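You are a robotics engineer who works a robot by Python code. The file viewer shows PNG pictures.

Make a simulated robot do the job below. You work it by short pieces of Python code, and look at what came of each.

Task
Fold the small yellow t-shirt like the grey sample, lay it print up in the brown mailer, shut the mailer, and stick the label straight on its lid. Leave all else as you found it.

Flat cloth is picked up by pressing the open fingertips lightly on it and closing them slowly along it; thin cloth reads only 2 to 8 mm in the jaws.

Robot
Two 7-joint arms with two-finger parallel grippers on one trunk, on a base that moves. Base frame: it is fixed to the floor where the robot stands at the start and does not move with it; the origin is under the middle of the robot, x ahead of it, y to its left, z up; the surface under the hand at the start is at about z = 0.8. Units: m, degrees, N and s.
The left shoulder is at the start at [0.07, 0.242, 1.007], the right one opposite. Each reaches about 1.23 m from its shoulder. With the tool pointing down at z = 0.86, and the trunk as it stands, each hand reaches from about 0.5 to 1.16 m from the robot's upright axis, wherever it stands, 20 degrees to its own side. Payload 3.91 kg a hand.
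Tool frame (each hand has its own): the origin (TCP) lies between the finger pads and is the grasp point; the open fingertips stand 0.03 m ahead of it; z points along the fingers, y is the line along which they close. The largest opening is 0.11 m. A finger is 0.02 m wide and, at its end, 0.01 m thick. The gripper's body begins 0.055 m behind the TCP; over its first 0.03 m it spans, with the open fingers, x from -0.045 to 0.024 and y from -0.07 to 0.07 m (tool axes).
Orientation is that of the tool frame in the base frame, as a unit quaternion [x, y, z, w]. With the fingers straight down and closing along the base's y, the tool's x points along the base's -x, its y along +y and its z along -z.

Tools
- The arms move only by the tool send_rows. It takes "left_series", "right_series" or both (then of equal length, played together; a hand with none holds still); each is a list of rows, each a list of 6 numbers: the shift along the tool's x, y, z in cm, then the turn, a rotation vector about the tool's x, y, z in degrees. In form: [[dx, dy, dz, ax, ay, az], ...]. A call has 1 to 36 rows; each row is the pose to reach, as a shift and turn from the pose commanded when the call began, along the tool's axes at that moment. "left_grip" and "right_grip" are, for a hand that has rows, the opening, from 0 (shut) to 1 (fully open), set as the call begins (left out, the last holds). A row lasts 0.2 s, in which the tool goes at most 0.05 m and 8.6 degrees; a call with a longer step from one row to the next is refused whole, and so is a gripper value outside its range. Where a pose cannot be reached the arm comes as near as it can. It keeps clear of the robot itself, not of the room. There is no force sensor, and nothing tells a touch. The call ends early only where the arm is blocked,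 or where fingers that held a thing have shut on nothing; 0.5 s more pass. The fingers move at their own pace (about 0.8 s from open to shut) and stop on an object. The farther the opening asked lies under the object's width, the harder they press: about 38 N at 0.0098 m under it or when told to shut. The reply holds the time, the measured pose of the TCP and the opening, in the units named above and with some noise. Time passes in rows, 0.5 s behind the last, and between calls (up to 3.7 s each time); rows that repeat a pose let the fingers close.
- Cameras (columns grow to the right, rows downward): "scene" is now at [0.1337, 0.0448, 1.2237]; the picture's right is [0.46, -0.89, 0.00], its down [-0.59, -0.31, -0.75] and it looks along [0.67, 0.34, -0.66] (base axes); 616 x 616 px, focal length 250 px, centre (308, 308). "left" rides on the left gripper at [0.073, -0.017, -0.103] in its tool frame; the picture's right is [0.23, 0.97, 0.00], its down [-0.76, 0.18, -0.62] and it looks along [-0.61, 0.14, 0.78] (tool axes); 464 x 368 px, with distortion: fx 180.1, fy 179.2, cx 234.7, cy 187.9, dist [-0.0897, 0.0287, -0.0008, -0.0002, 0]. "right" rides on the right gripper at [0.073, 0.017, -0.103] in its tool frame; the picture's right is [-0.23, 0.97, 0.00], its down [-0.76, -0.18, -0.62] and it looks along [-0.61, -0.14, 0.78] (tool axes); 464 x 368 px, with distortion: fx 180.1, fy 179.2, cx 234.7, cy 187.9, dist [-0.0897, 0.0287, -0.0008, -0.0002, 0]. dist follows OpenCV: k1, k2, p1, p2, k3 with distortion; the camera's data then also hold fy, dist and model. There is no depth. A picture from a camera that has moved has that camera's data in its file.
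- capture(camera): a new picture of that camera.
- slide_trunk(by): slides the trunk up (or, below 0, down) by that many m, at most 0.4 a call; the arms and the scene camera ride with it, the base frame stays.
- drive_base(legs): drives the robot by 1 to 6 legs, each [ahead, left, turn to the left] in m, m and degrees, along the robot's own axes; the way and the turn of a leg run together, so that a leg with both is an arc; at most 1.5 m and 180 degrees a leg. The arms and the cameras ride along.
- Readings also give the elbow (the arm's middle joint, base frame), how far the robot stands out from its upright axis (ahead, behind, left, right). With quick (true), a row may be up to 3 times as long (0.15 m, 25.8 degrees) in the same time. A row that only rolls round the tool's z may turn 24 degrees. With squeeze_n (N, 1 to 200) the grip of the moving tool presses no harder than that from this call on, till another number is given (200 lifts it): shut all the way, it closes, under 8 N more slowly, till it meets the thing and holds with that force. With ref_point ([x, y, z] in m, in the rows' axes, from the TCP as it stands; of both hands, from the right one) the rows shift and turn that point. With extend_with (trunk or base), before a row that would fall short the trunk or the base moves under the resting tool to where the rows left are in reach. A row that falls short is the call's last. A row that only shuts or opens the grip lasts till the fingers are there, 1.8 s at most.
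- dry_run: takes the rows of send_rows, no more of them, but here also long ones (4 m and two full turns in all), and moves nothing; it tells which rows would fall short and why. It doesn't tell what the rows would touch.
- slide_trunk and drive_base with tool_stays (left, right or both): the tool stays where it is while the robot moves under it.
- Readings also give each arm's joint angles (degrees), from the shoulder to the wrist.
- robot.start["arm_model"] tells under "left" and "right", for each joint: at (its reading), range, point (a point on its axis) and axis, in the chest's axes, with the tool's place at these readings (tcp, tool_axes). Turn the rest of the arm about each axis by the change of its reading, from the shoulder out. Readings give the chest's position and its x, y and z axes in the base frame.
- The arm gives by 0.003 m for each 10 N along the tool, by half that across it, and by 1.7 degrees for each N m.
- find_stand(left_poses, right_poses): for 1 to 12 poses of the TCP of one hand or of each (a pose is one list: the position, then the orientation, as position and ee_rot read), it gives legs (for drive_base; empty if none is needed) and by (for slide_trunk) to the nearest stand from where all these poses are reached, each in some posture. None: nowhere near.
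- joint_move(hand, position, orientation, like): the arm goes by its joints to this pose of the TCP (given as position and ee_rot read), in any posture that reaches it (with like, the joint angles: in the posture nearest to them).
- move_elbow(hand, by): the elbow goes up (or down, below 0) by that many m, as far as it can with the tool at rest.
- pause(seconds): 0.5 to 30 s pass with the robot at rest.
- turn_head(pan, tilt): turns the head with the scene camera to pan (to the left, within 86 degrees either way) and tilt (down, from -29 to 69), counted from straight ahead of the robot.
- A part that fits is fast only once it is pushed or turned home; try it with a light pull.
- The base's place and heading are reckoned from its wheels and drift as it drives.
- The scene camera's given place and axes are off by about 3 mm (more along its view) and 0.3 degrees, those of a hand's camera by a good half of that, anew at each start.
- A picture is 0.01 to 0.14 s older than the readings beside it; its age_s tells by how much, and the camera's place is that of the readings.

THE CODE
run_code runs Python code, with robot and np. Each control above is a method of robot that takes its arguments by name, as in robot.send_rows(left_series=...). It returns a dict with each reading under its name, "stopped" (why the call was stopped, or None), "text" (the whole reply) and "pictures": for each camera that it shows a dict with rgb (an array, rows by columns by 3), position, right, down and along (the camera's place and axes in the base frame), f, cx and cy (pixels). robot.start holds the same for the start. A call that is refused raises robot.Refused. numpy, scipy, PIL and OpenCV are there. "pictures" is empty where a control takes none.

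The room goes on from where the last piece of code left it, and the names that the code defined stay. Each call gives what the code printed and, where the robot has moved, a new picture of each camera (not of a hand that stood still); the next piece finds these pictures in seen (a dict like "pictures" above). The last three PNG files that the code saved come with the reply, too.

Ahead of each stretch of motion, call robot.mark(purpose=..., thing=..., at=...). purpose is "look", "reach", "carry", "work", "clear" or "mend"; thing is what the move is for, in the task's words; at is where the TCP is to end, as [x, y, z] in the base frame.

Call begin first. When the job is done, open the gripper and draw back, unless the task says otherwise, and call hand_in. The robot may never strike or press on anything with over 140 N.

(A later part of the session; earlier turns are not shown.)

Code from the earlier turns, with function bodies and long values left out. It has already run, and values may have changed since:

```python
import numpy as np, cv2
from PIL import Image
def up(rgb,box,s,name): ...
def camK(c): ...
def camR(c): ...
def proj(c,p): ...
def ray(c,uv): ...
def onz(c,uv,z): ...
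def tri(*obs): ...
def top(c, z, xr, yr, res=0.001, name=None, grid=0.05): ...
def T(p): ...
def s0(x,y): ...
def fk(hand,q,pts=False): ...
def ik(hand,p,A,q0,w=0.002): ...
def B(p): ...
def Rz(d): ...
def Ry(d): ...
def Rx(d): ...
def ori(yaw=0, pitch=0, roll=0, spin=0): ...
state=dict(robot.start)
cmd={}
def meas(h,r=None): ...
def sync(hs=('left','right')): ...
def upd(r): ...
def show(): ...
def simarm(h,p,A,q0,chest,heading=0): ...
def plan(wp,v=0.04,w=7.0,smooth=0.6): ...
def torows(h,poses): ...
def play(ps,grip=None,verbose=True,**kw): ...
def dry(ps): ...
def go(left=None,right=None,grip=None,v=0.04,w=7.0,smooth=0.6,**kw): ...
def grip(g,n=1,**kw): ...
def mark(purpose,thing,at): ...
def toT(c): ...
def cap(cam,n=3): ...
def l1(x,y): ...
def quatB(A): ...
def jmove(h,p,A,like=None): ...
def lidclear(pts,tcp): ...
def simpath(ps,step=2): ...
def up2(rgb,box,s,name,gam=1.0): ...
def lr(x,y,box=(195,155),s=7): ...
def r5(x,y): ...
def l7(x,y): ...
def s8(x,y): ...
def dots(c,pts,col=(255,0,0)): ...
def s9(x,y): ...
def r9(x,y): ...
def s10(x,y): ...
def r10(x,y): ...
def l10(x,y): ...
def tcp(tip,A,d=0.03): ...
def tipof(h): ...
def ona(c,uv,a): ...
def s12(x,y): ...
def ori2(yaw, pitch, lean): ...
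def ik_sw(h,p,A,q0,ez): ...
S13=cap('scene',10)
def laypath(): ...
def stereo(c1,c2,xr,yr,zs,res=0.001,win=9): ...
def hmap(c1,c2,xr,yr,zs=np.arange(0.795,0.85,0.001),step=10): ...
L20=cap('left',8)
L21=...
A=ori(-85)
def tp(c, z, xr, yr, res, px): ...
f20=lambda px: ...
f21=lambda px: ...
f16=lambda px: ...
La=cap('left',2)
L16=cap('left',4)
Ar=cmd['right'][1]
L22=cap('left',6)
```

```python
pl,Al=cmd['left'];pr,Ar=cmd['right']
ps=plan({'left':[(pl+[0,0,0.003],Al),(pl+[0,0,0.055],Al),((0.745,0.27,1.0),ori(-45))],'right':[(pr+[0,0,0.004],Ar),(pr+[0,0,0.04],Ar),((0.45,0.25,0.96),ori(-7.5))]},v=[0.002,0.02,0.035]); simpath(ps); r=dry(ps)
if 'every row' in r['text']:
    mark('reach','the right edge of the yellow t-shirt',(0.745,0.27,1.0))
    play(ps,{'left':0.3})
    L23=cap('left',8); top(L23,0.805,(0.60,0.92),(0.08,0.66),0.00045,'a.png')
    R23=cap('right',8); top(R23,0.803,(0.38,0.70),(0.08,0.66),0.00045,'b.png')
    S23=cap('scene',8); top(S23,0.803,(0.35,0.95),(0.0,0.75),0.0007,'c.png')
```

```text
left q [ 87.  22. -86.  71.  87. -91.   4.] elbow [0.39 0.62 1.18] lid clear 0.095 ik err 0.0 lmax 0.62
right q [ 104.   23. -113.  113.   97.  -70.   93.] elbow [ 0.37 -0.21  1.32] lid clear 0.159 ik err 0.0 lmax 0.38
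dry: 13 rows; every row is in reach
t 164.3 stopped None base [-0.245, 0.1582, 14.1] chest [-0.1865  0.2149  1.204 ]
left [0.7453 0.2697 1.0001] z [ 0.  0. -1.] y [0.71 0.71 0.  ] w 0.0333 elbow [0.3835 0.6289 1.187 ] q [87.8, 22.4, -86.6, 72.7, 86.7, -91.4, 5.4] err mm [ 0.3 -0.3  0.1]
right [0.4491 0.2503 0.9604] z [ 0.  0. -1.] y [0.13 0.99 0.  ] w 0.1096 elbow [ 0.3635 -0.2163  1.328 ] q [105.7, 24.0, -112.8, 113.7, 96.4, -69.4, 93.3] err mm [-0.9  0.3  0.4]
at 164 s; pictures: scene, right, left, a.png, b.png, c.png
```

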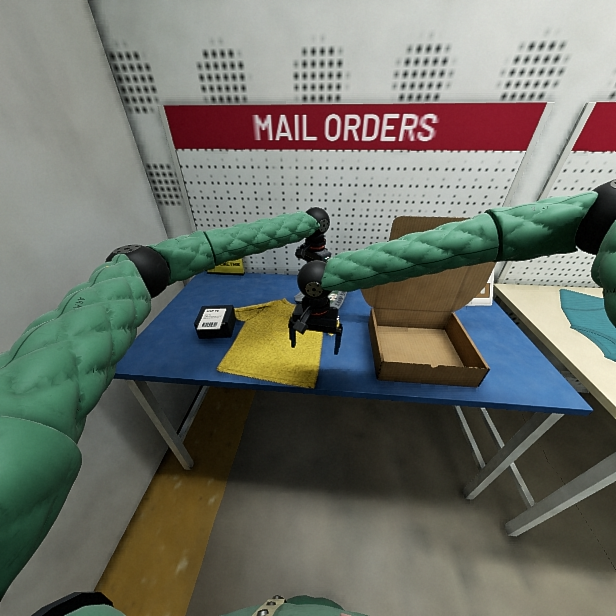

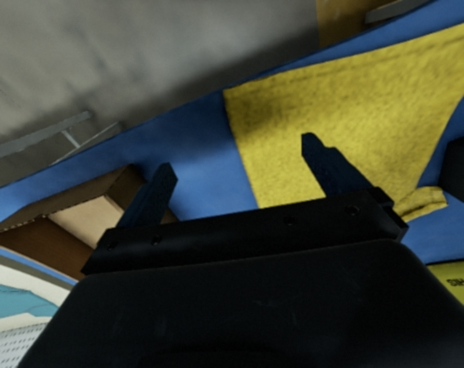

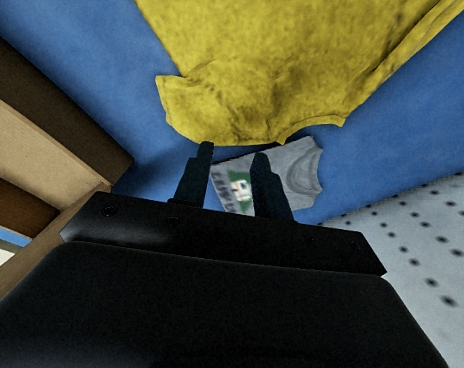

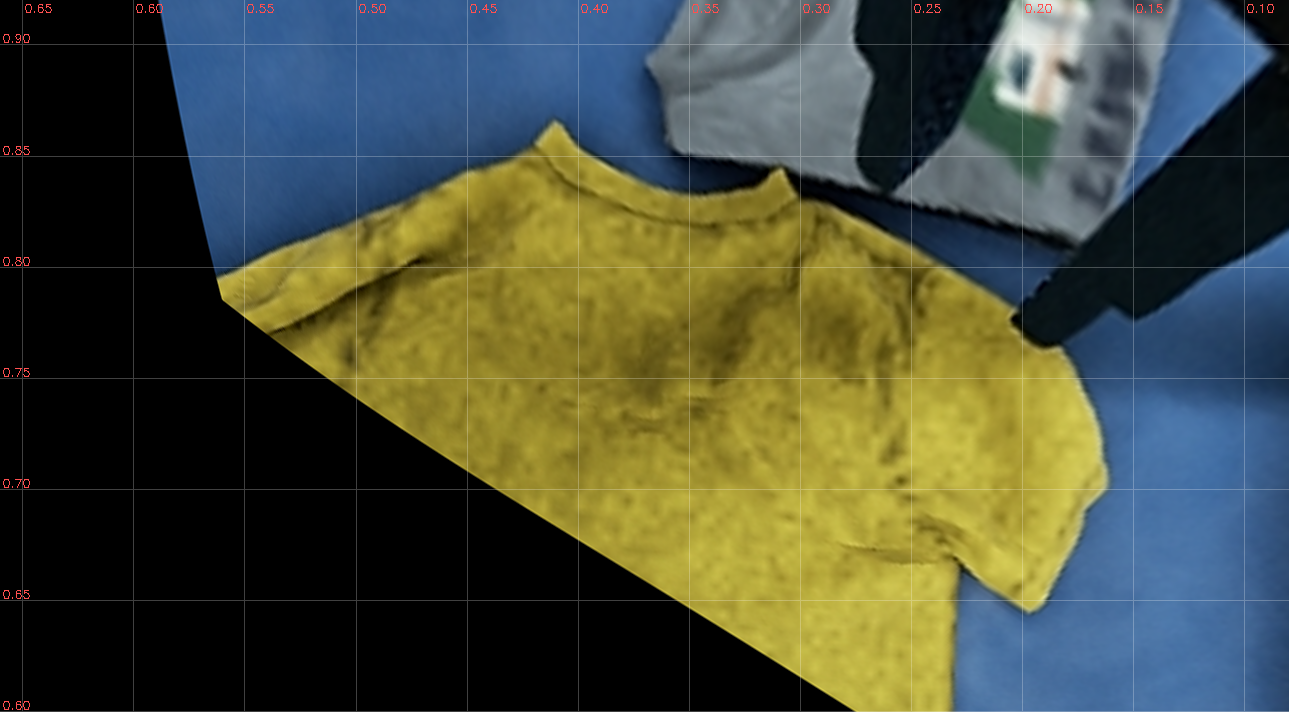

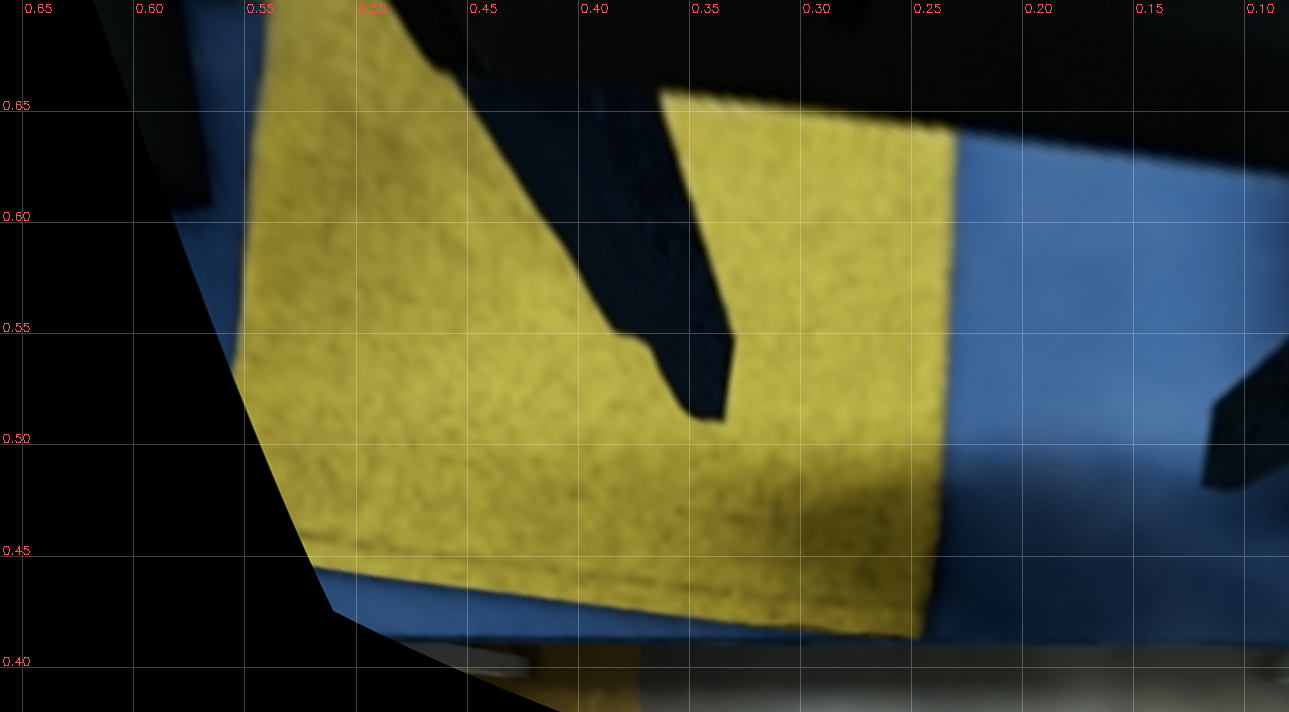

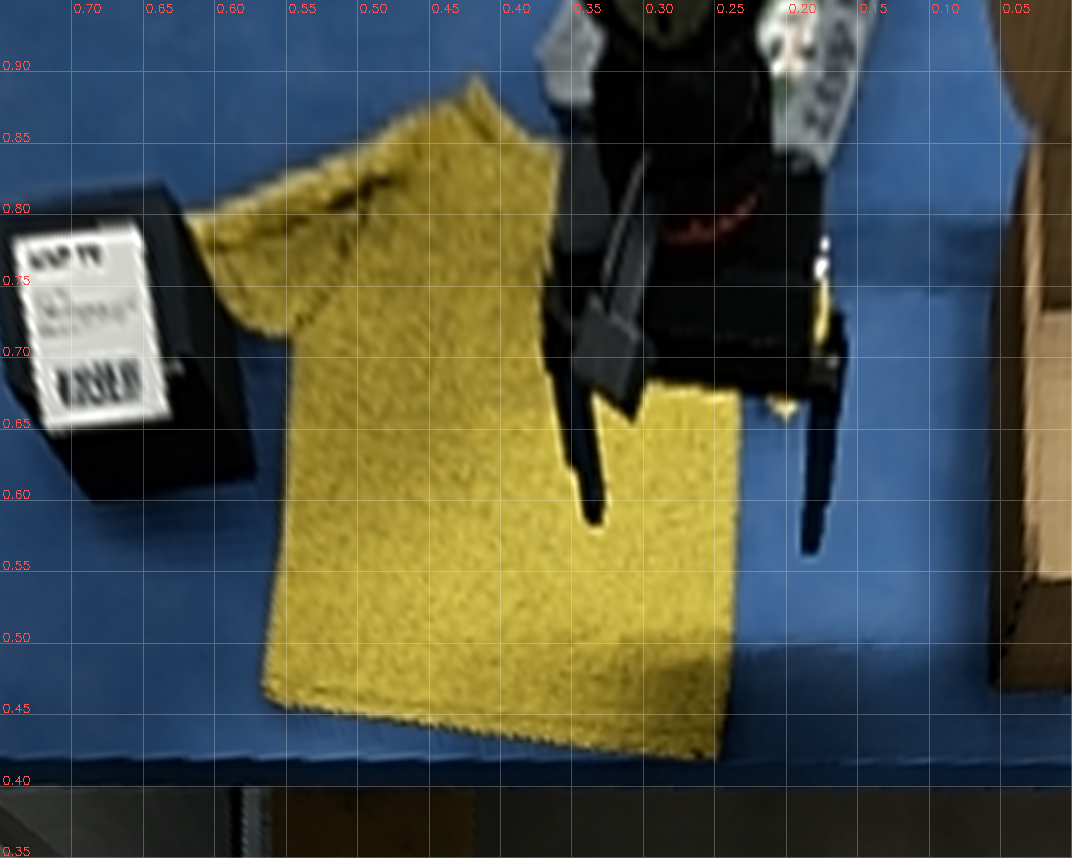

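```python
def planeimg(c,o,ex,ey,xr,yr,res,grid=0.02,name=None):
    # image right=ex, up=ey
    xs=np.arange(xr[0],xr[1],res); ys=np.arange(yr[1],yr[0],-res); X,Y=np.meshgrid(xs,ys)
    p=np.array(o)+X.ravel()[:,None]*np.array(ex)+Y.ravel()[:,None]*np.array(ey)
    uv=proj(c,p).astype(np.float32).reshape(X.shape+(2,)); im=cv2.remap(c['rgb'],uv[...,0],uv[...,1],cv2.INTER_CUBIC); ov=im.copy()
    for gx in np.arange(np.ceil(xr[0]/grid)*grid,xr[1],grid):
        r=int(round((gx-xr[0])/res)); cv2.line(ov,(r,0),(r,im.shape[0]),(255,255,255),1)
        for m in(im,ov): cv2.putText(m,'%.2f'%gx,(r+2,12),0,0.35,(255,80,80),1)
    for gy in np.arange(np.ceil(yr[0]/grid)*grid,yr[1],grid):
        r=int(round((yr[1]-gy)/res)); cv2.line(ov,(0,r),(im.shape[1],r),(255,255,255),1)
        for m in(im,ov): cv2.putText(m,'%.2f'%gy,(2,r-2),0,0.35,(255,80,80),1)
    im=cv2.addWeighted(im,0.78,ov,0.22,0)
    if name: Image.fromarray(im).save(name)
    return im
planeimg(S13,(0.73,0,0),(0,-1,0),(0,0,1),(-0.18,0.38),(0.8,1.28),0.0005,name='a.png')
up2(S13['rgb'],(350,205,510,395),6,'b.png')
```

```text
at 164 s; pictures: a.png, b.png
```

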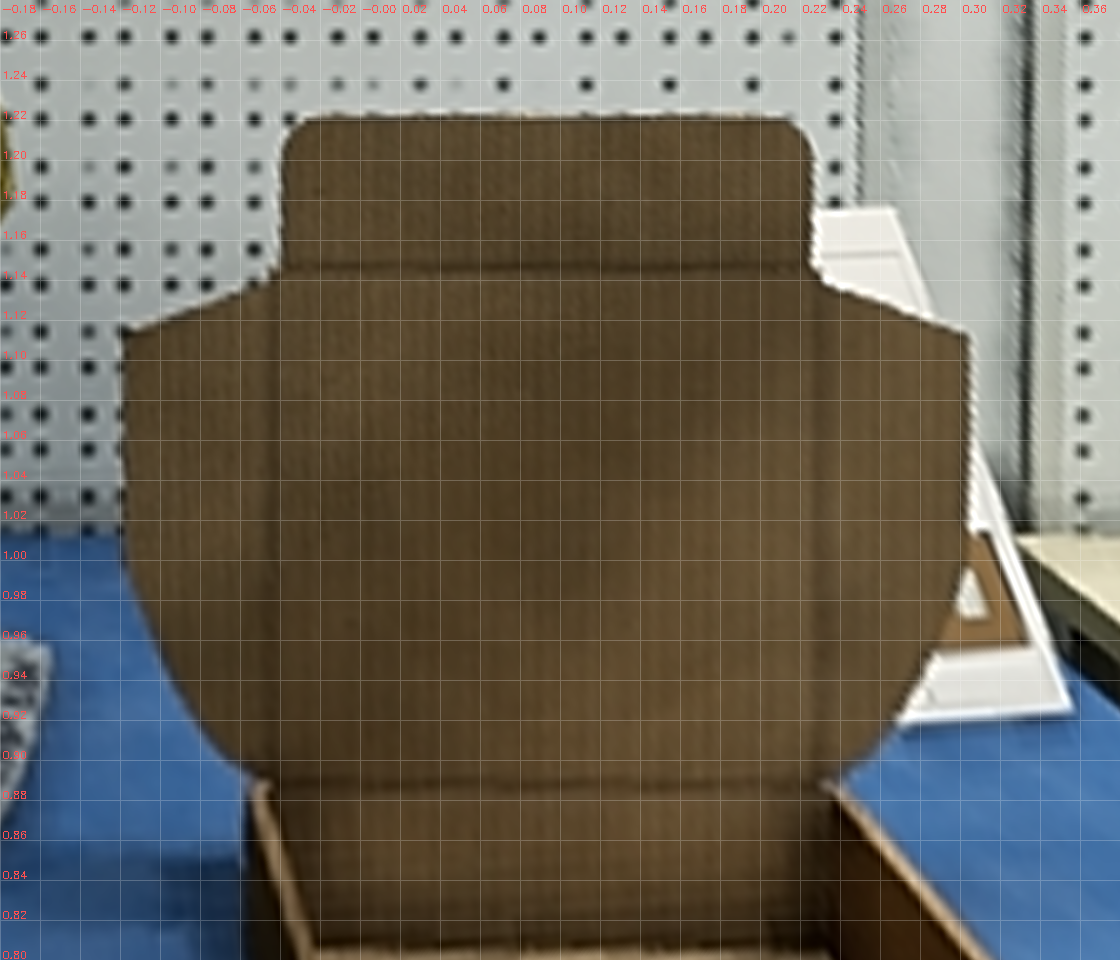

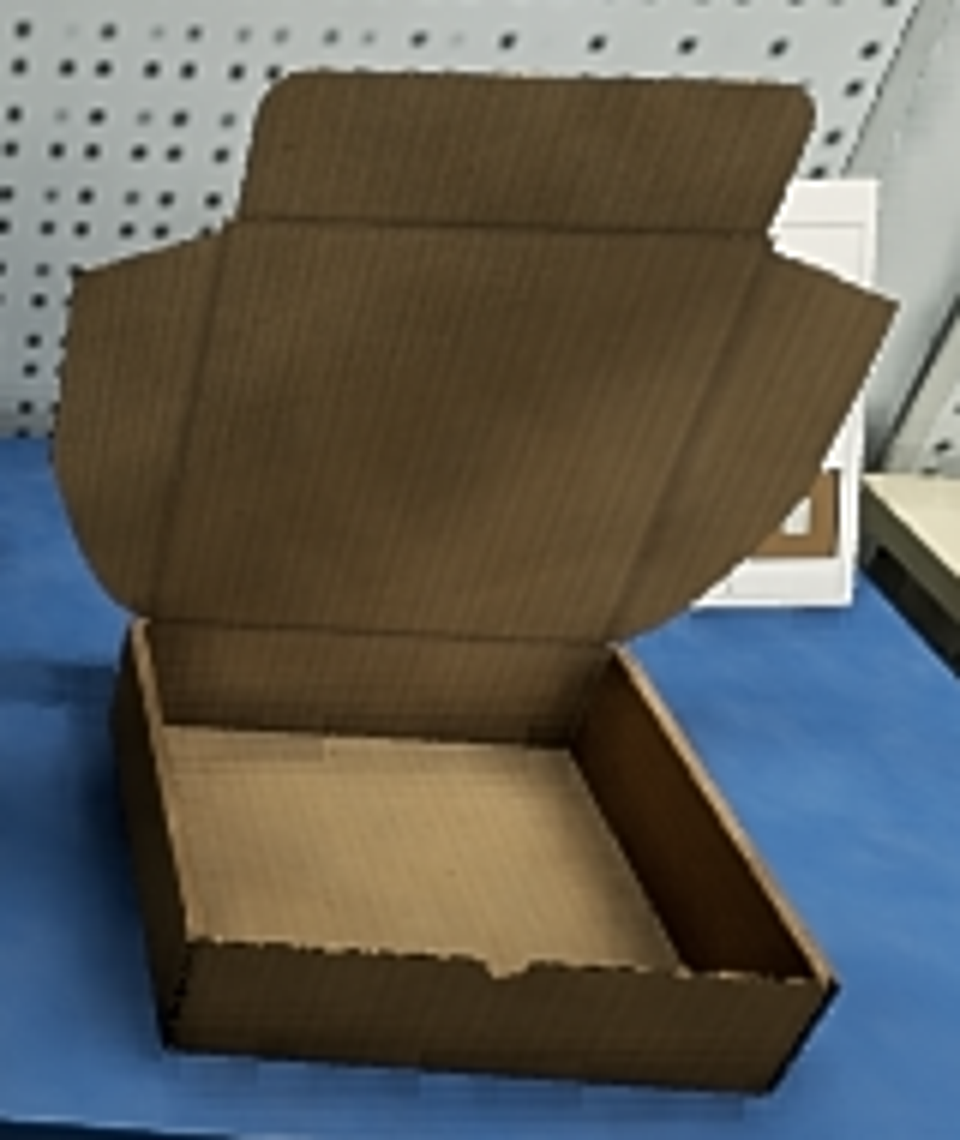

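```python
Al=ori(-7,0,-10); Ar=ori(-7,0,2.5)
ps=plan({'left':[(tcp((0.722,0.205,0.875),Al),Al),(tcp((0.718,0.176,0.835),Al),Al)],'right':[(tcp((0.438,0.251,0.86),Ar),Ar),(tcp((0.438,0.251,0.825),Ar),Ar)]},v=[0.03,0.02]); r=dry(ps)
if 'every row' in r['text']:
    mark('reach','the right edge of the yellow t-shirt',ps['left'][-1][0])
    play(ps,{'left':0.36,'right':0.28})
    L24=cap('left',6); R24=cap('right',6)
    a=top(L24,0.815,(0.64,0.80),(0.10,0.28),0.0003,grid=0.02); b=top(R24,0.803,(0.38,0.54),(0.16,0.34),0.0003,grid=0.02)
    n=min(len(a),len(b)); Image.fromarray(np.hstack([a[:n],b[:n]])).save('a.png')
    hmap(L23,L24,(0.64,0.76),(0.13,0.26))
```

```text
dry: 10 rows; every row is in reach
t 166.8 stopped None base [-0.245, 0.1582, 14.1] chest [-0.1864  0.2145  1.2035]
left [0.7196 0.1813 0.8648] z [-0.02 -0.17 -0.98] y [ 0.12  0.98 -0.17] w 0.0393 elbow [0.3843 0.5906 1.098 ] q [78.0, 18.1, -85.8, 71.5, 85.6, -79.3, 45.2] err mm [1.  0.1 0.3]
right [0.4376 0.2497 0.8558] z [ 0.    0.04 -1.  ] y [0.12 0.99 0.04] w 0.0304 elbow [ 0.3765 -0.2093  1.266 ] q [98.9, 23.1, -117.4, 113.3, 87.4, -62.3, 96.0] err mm [-0.2  0.   0.8]
l      26  25  24  23  22  21  20  19  18  17  16  15  14
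0.760   5   3   .   .   .   .   .   .  -5  -2  -5   .   .
0.750   1   .   .   .   .   .   .   .  -1  -1   .   .   .
0.740   2   .   .   .   .   .   .   .   .  -1   2   .   .
0.730   3   1   .   .   .   .   .   .   .   5   6   .   .
0.720   3   .   .   .   4   3   .   .   .   .   9   .   .
0.710   6   6   .   .   .   .   .   .   .   .  -2  -2   .
0.700   .   .   .   .   .   .   .   .   .   4   4   .   .
0.690   6   .   .   .   .   6   .  14   .   2   5   .   .
0.680   .   .   .   .   .   .   .  10   3   2   2   .   .
0.670  24  23   .   1   0   .   .   .   3   3   .   .   .
0.660   .  24   9   1  -2   .   .   5   4   4   .   .   .
0.650   .   .   5  -2  -2   .   .   7   6   .   .   3   .
at 167 s; pictures: scene, right, left, a.png
```

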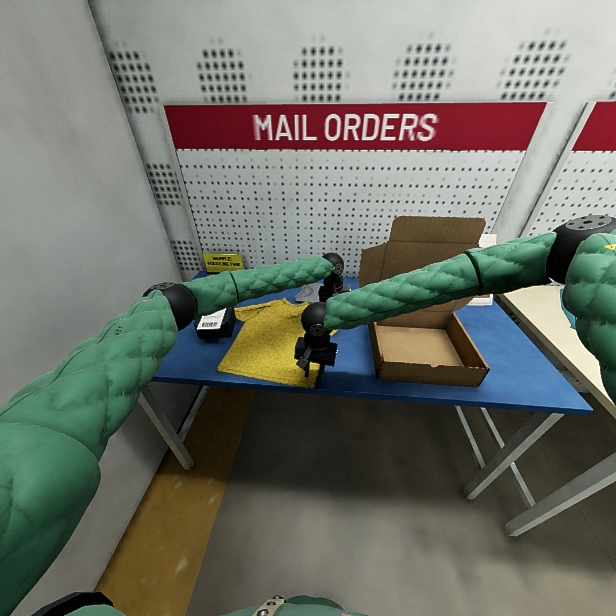

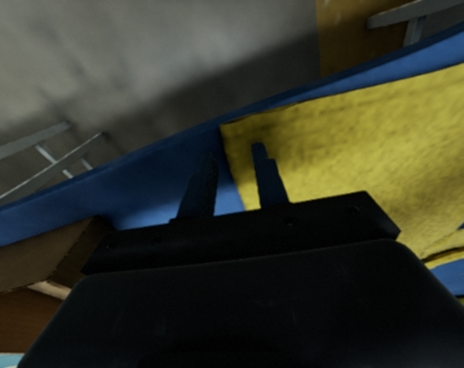

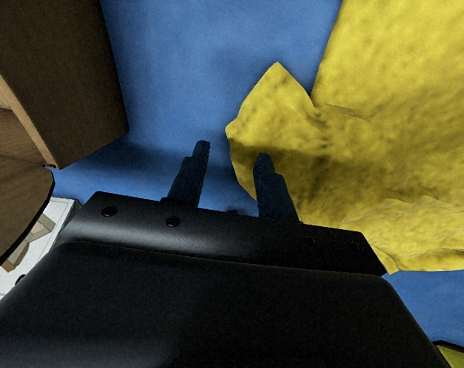

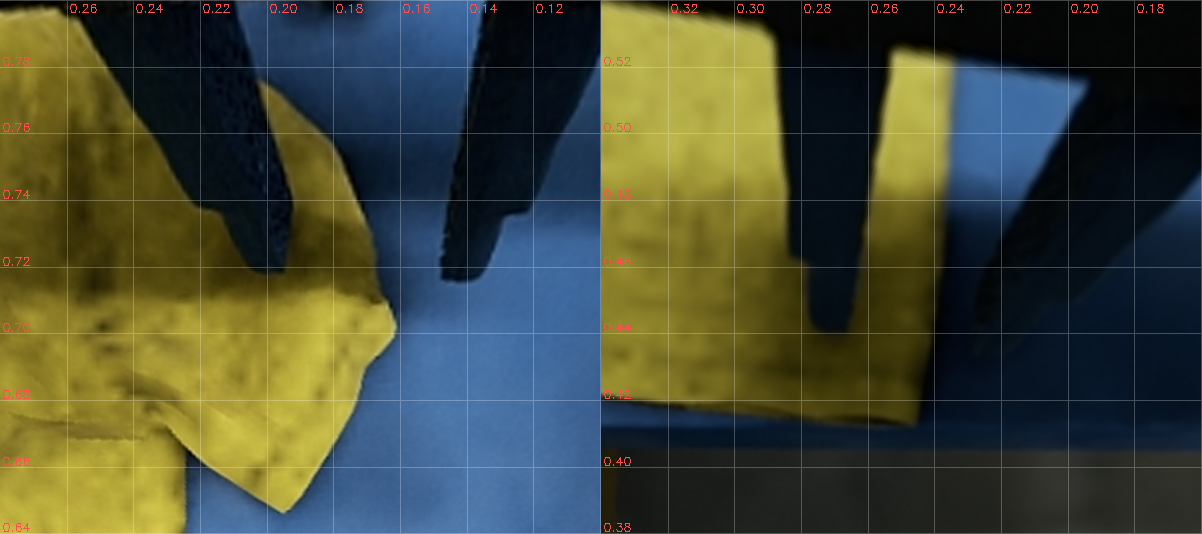

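```python
Al=ori(-7,0,-5)
go(left=[(tcp((0.716,0.177,0.803),Al),Al)],right=[(tcp((0.438,0.2505,0.8003),Ar),Ar)],v=0.012)
pl,_=cmd['left'];pr,_=cmd['right']; V=np.array([0.12,0.993,0])
play({'left':[(pl+0.003*V,Al),(pl+0.007*V,Al),(pl+0.008*V,Al),(pl+0.008*V,Al)],'right':[(pr+0.003*V,Ar),(pr+0.007*V,Ar),(pr+0.008*V,Ar),(pr+0.008*V,Ar)]},{'left':0,'right':0},squeeze_n=20)
L25=cap('left',4); R25=cap('right',4); up2(np.hstack([L25['rgb'][:220,140:330],R25['rgb'][:220,140:330]]),(0,0,380,220),4,'a.png',0.7)
S25=cap('scene',8); top(S25,0.803,(0.35,0.95),(0.0,0.75),0.0007,'c.png')
```

```text
t 168.7 stopped None base [-0.245, 0.1582, 14.1] chest [-0.1871  0.2142  1.2047]
left [0.7169 0.1798 0.8351] z [-0.01 -0.08 -1.  ] y [ 0.12  0.99 -0.08] w 0.0389 elbow [0.3867 0.5755 1.095 ] q [77.9, 16.5, -89.0, 70.2, 82.6, -79.8, 46.7] err mm [0.6 0.2 2.2]
right [0.4375 0.2498 0.8311] z [ 0.    0.05 -1.  ] y [0.12 0.99 0.05] w 0.0304 elbow [ 0.3807 -0.2052  1.25  ] q [96.9, 22.6, -118.2, 112.2, 85.3, -61.4, 96.3] err mm [-0.3  0.6  0.8]
t 170.1 stopped None base [-0.245, 0.1583, 14.1] chest [-0.1871  0.2147  1.2041]
left [0.7181 0.1874 0.8342] z [-0.01 -0.08 -1.  ] y [ 0.12  0.99 -0.08] w 0.0099 elbow [0.386  0.5809 1.095 ] q [77.9, 17.0, -88.9, 70.4, 82.5, -79.9, 46.2] err mm [ 0.8 -0.1  1.3]
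right [0.4384 0.2585 0.8316] z [ 0.01  0.04 -1.  ] y [0.12 0.99 0.04] w 0.0026 elbow [ 0.3831 -0.1955  1.252 ] q [97.2, 21.6, -118.3, 111.7, 85.6, -61.2, 96.8] err mm [-0.4  1.4  1.3]
at 171 s; pictures: scene, right, left, a.png, c.png
```

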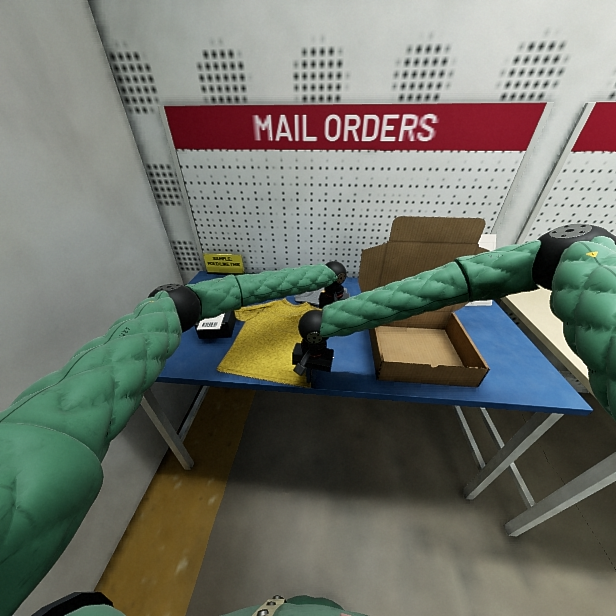

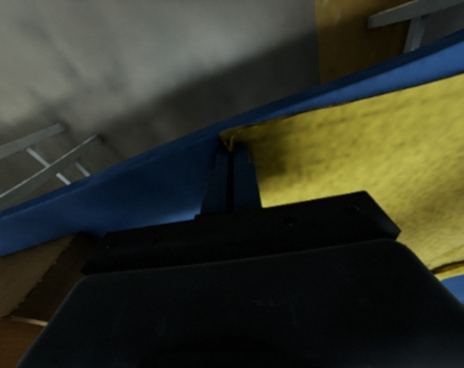

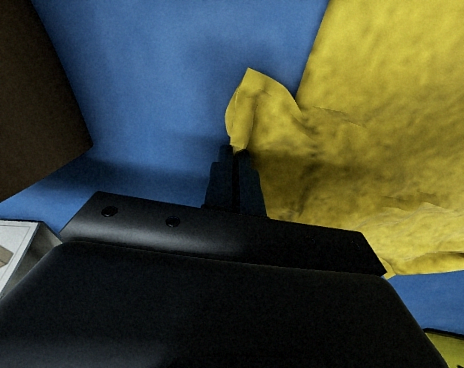

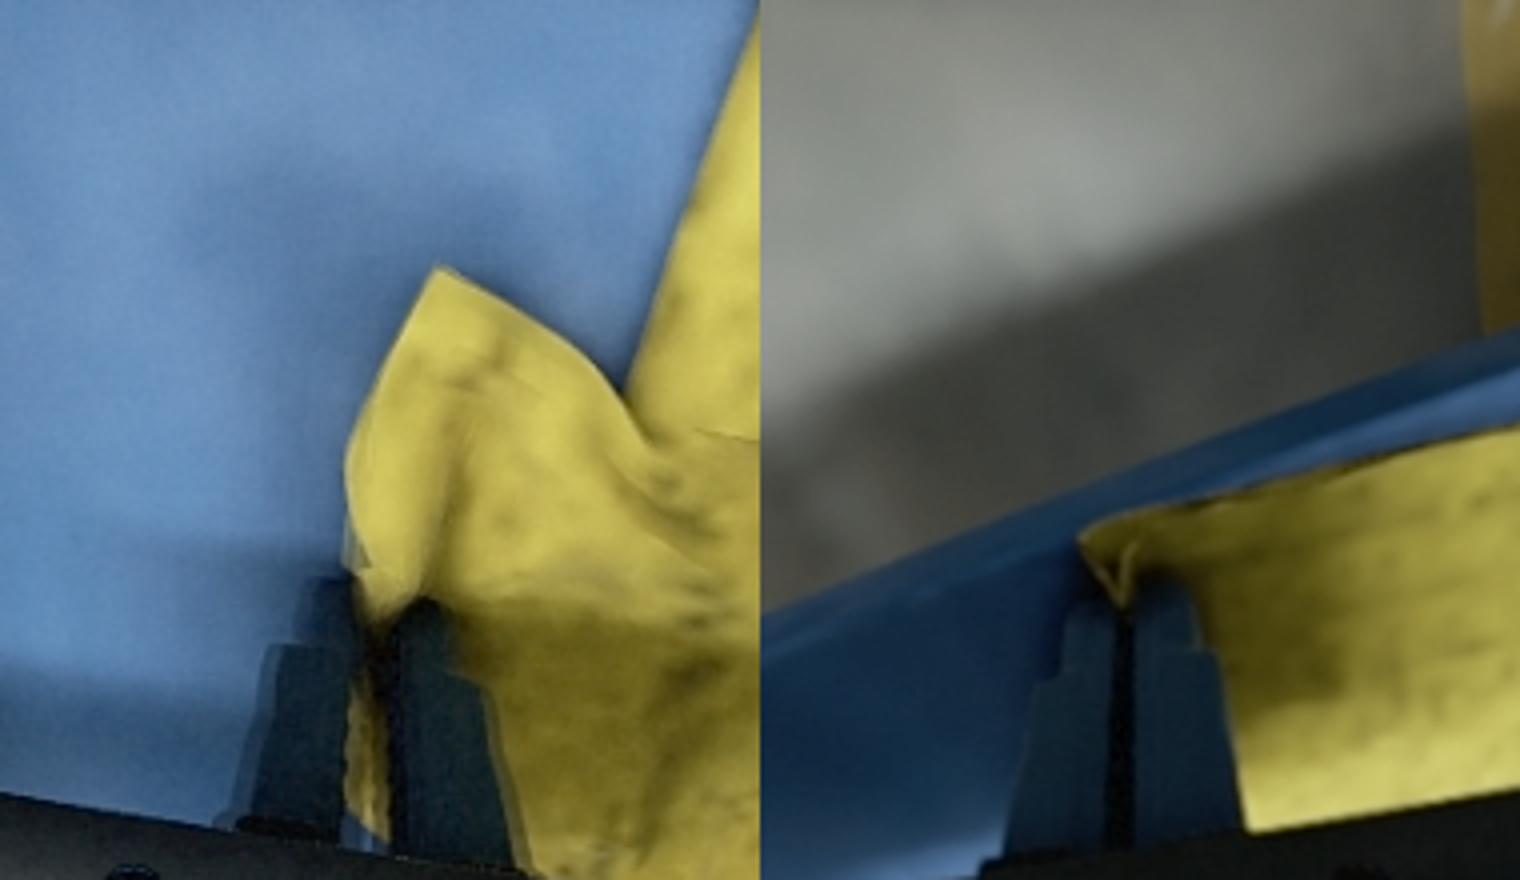

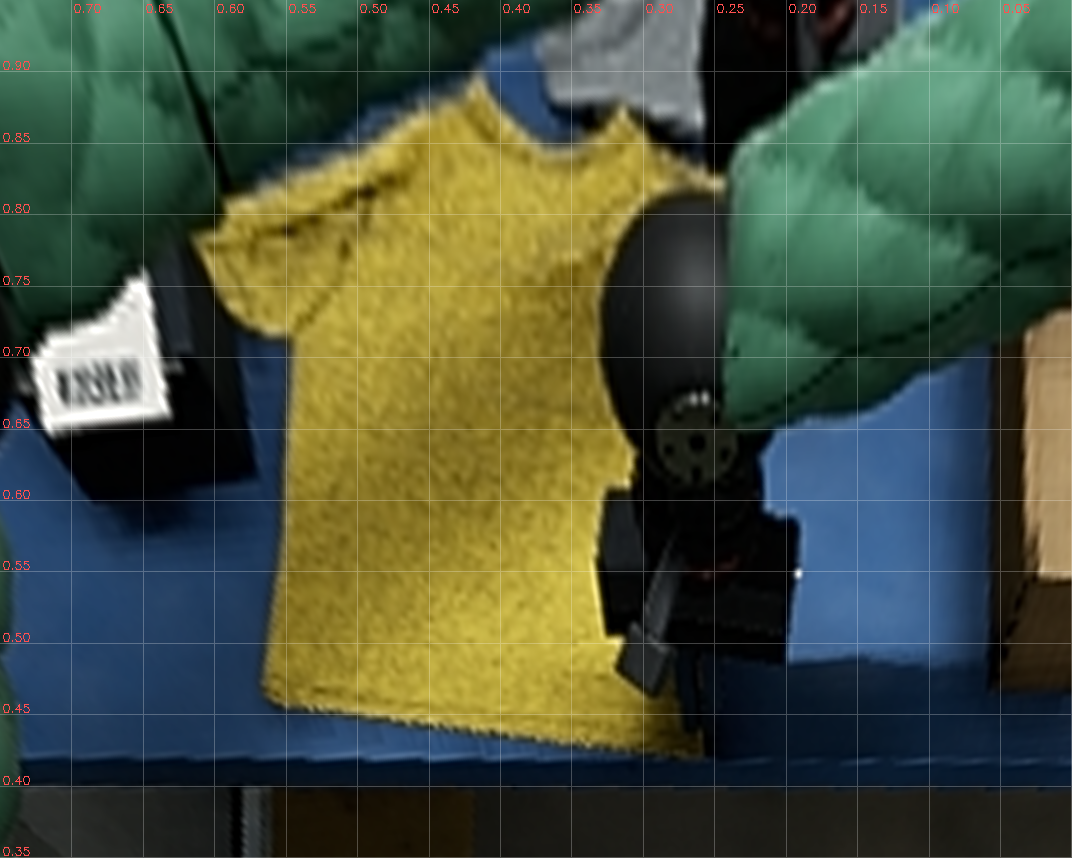

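```python
H=np.array([0.435,0.405,0]); U=np.array([0.9934,-0.115,0]); V=np.array([0.115,0.9934,0])
def SP(u,v,z): return H+u*U+v*V+np.array([0,0,z])
def SC(p): return np.round([(p-H)@U,(p-H)@V,p[2]],4)
upd(robot.capture(camera='scene')); print(state['left_grip_width'],state['right_grip_width'],SC(tipof('left')),SC(tipof('right')))
Lw=[];Rw=[]
for (vl,zl,vr,zr,rl,rr) in [(-0.170,0.842,-0.134,0.822,-5,0),(-0.122,0.876,-0.107,0.845,-10,-8),(-0.062,0.872,-0.074,0.846,-18,-17),(-0.02,0.842,-0.053,0.830,-26,-26),(-0.002,0.816,-0.042,0.813,-30,-30)]:
    Al=ori(-7,0,rl);Ar=ori(-7,0,rr)
    Lw.append((tcp(SP(0.305,vl,zl),Al),Al)); Rw.append((tcp(SP(0.020,vr,zr),Ar),Ar))
ps=plan({'left':Lw,'right':Rw},v=0.02); simpath(ps); r=dry(ps)
if 'every row' in r['text']:
    mark('work','the yellow t-shirt',ps['left'][-1][0])
    play(ps)
    L25=cap('left',4); R25=cap('right',4); up2(np.hstack([L25['rgb'][:220],R25['rgb'][:220]]),(0,0,928,220),2,'a.png',0.7)
    S25=cap('scene',8); top(S25,0.803,(0.35,0.95),(0.0,0.75),0.0007,'c.png')
```

```text
0.0099 0.0026 [ 0.3063 -0.186   0.8043] [ 0.0203 -0.1438  0.8016]
left q [ 69.  34. -75.  69. 101. -74.  22.] elbow [0.32 0.72 1.05] lid clear 0.018 ik err 0.0 lmax 0.72
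right q [  97.   -4. -121.   88.  102.  -89.   94.] elbow [0.41 0.04 1.26] lid clear 0.154 ik err 0.0 lmax 0.47
dry: 15 rows; every row is in reach
t 174.9 stopped None base [-0.245, 0.1583, 14.1] chest [-0.1866  0.2187  1.2037]
left [0.7404 0.384  0.8423] z [-0.06 -0.49 -0.87] y [ 0.11  0.86 -0.5 ] w 0.0026 elbow [0.3131 0.731  1.055 ] q [70.2, 34.1, -75.9, 70.8, 100.3, -73.8, 23.4] err mm [0.8 1.2 0.3]
right [0.4518 0.3768 0.8401] z [-0.06 -0.49 -0.87] y [ 0.1   0.86 -0.5 ] w 0.0026 elbow [0.4045 0.0393 1.269 ] q [98.9, -3.6, -121.2, 90.2, 102.3, -88.1, 95.0] err mm [-0.1  0.9  1.1]
at 175 s; pictures: scene, right, left, a.png, c.png
```

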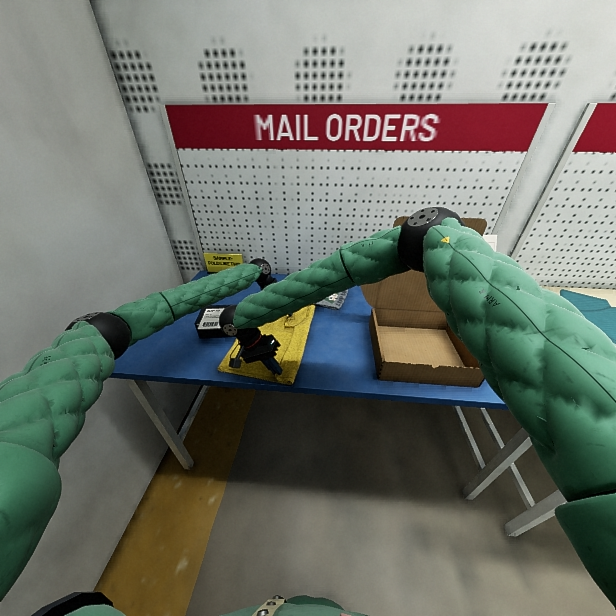

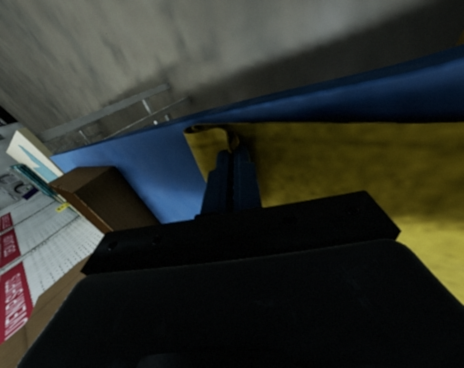

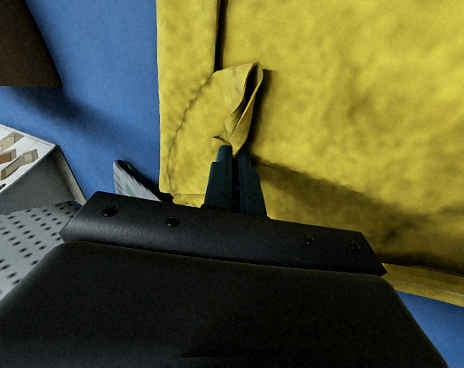

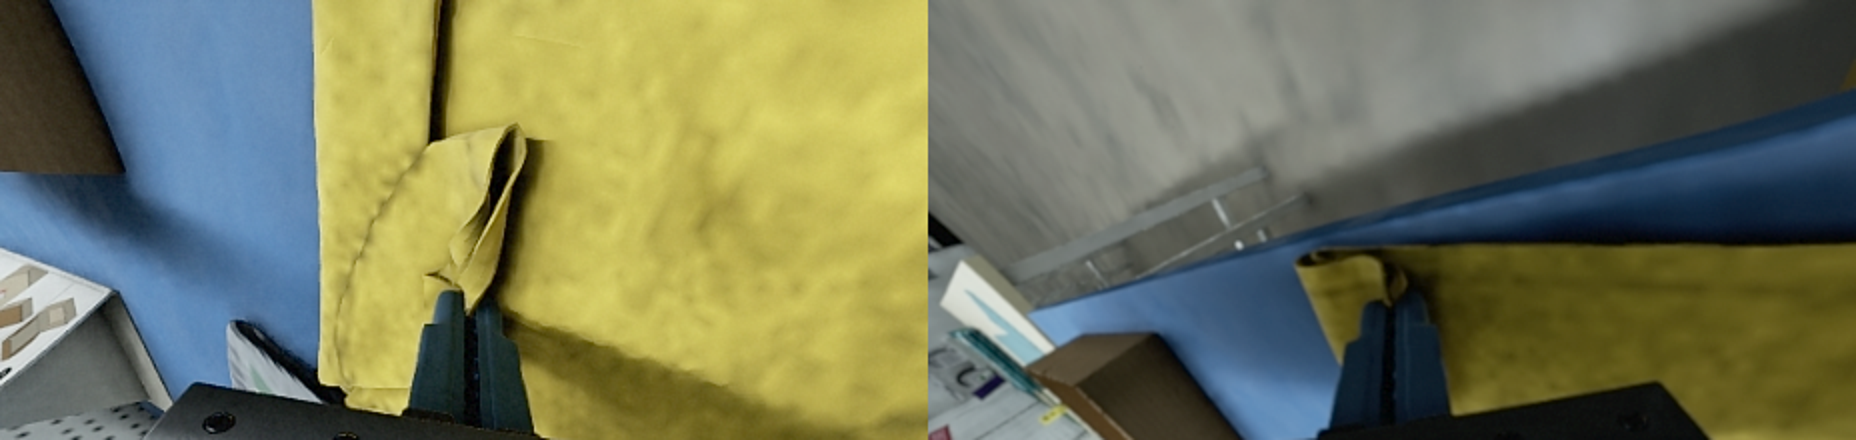

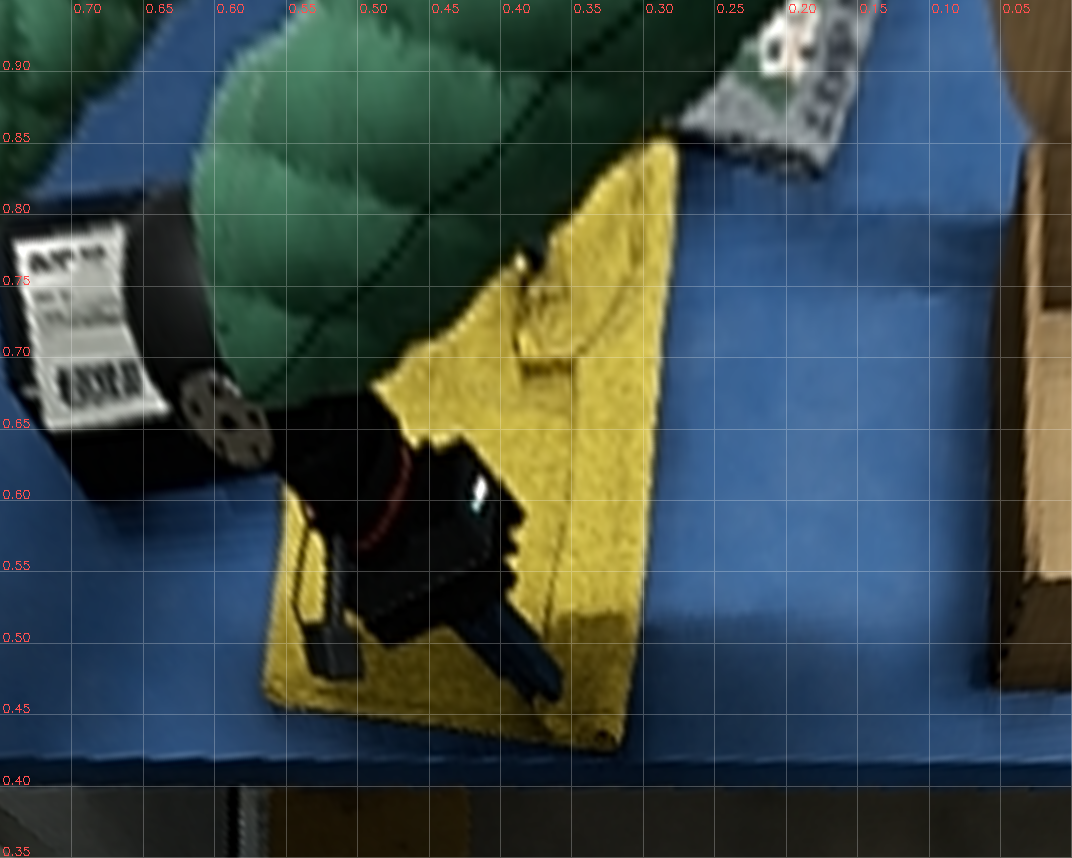

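```python
Al=cmd['left'][1];Ar=cmd['right'][1]
go(left=[(tcp(SP(0.305,0.003,0.815),Al),Al)],right=[(tcp(SP(0.020,-0.030,0.812),Ar),Ar)],v=0.008,verbose=False)
pl,_=cmd['left'];pr,_=cmd['right']
mark('clear','the yellow t-shirt',(0.77,0.55,0.97))
ps=plan({'left':[(pl+[0,0.001,0.005],Al),(pl-0.04*Al[:,2]+[0,0.008,0.0],Al),((0.765,0.55,0.97),ori(-7))],'right':[(pr+[0,0.001,0.005],Ar),(pr-0.04*Ar[:,2]+[0,0.008,0],Ar),((0.47,0.50,0.93),ori(-7))]},v=[0.002,0.015,0.035]); simpath(ps); r=dry(ps)
if 'every row' in r['text']:
    play(ps,{'left':0.22,'right':0.22})
    L26=cap('left',8); top(L26,0.805,(0.60,0.92),(0.20,0.70),0.0004,'a.png')
    R26=cap('right',8); top(R26,0.803,(0.38,0.70),(0.20,0.70),0.0004,'b.png')
    S26=cap('scene',8); top(S26,0.803,(0.35,0.95),(0.0,0.75),0.0007,'c.png')
```

```text
left q [ 84.  39. -85.  70.  85. -90.  23.] elbow [0.32 0.77 1.17] lid clear 0.216 ik err 0.0 lmax 0.77
right q [  98.   -2. -109.   88.   99.  -72.   94.] elbow [0.41 0.03 1.27] lid clear 0.236 ik err 0.0 lmax 0.51
dry: 12 rows; every row is in reach
t 179.9 stopped None base [-0.245, 0.1582, 14.1] chest [-0.1864  0.2194  1.204 ]
left [0.7655 0.5503 0.9705] z [ 0. -0. -1.] y [ 0.12  0.99 -0.  ] w 0.0238 elbow [0.3068 0.7758 1.172 ] q [85.3, 39.8, -85.2, 71.6, 85.5, -90.0, 24.5] err mm [0.5 0.3 0.5]
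right [0.4699 0.5002 0.9312] z [-0.01 -0.   -1.  ] y [ 0.12  0.99 -0.  ] w 0.0248 elbow [0.405  0.0206 1.279 ] q [99.2, -1.4, -108.1, 89.6, 99.3, -71.8, 95.1] err mm [-0.1  0.2  1.2]
at 180 s; pictures: scene, right, left, a.png, b.png, c.png
```

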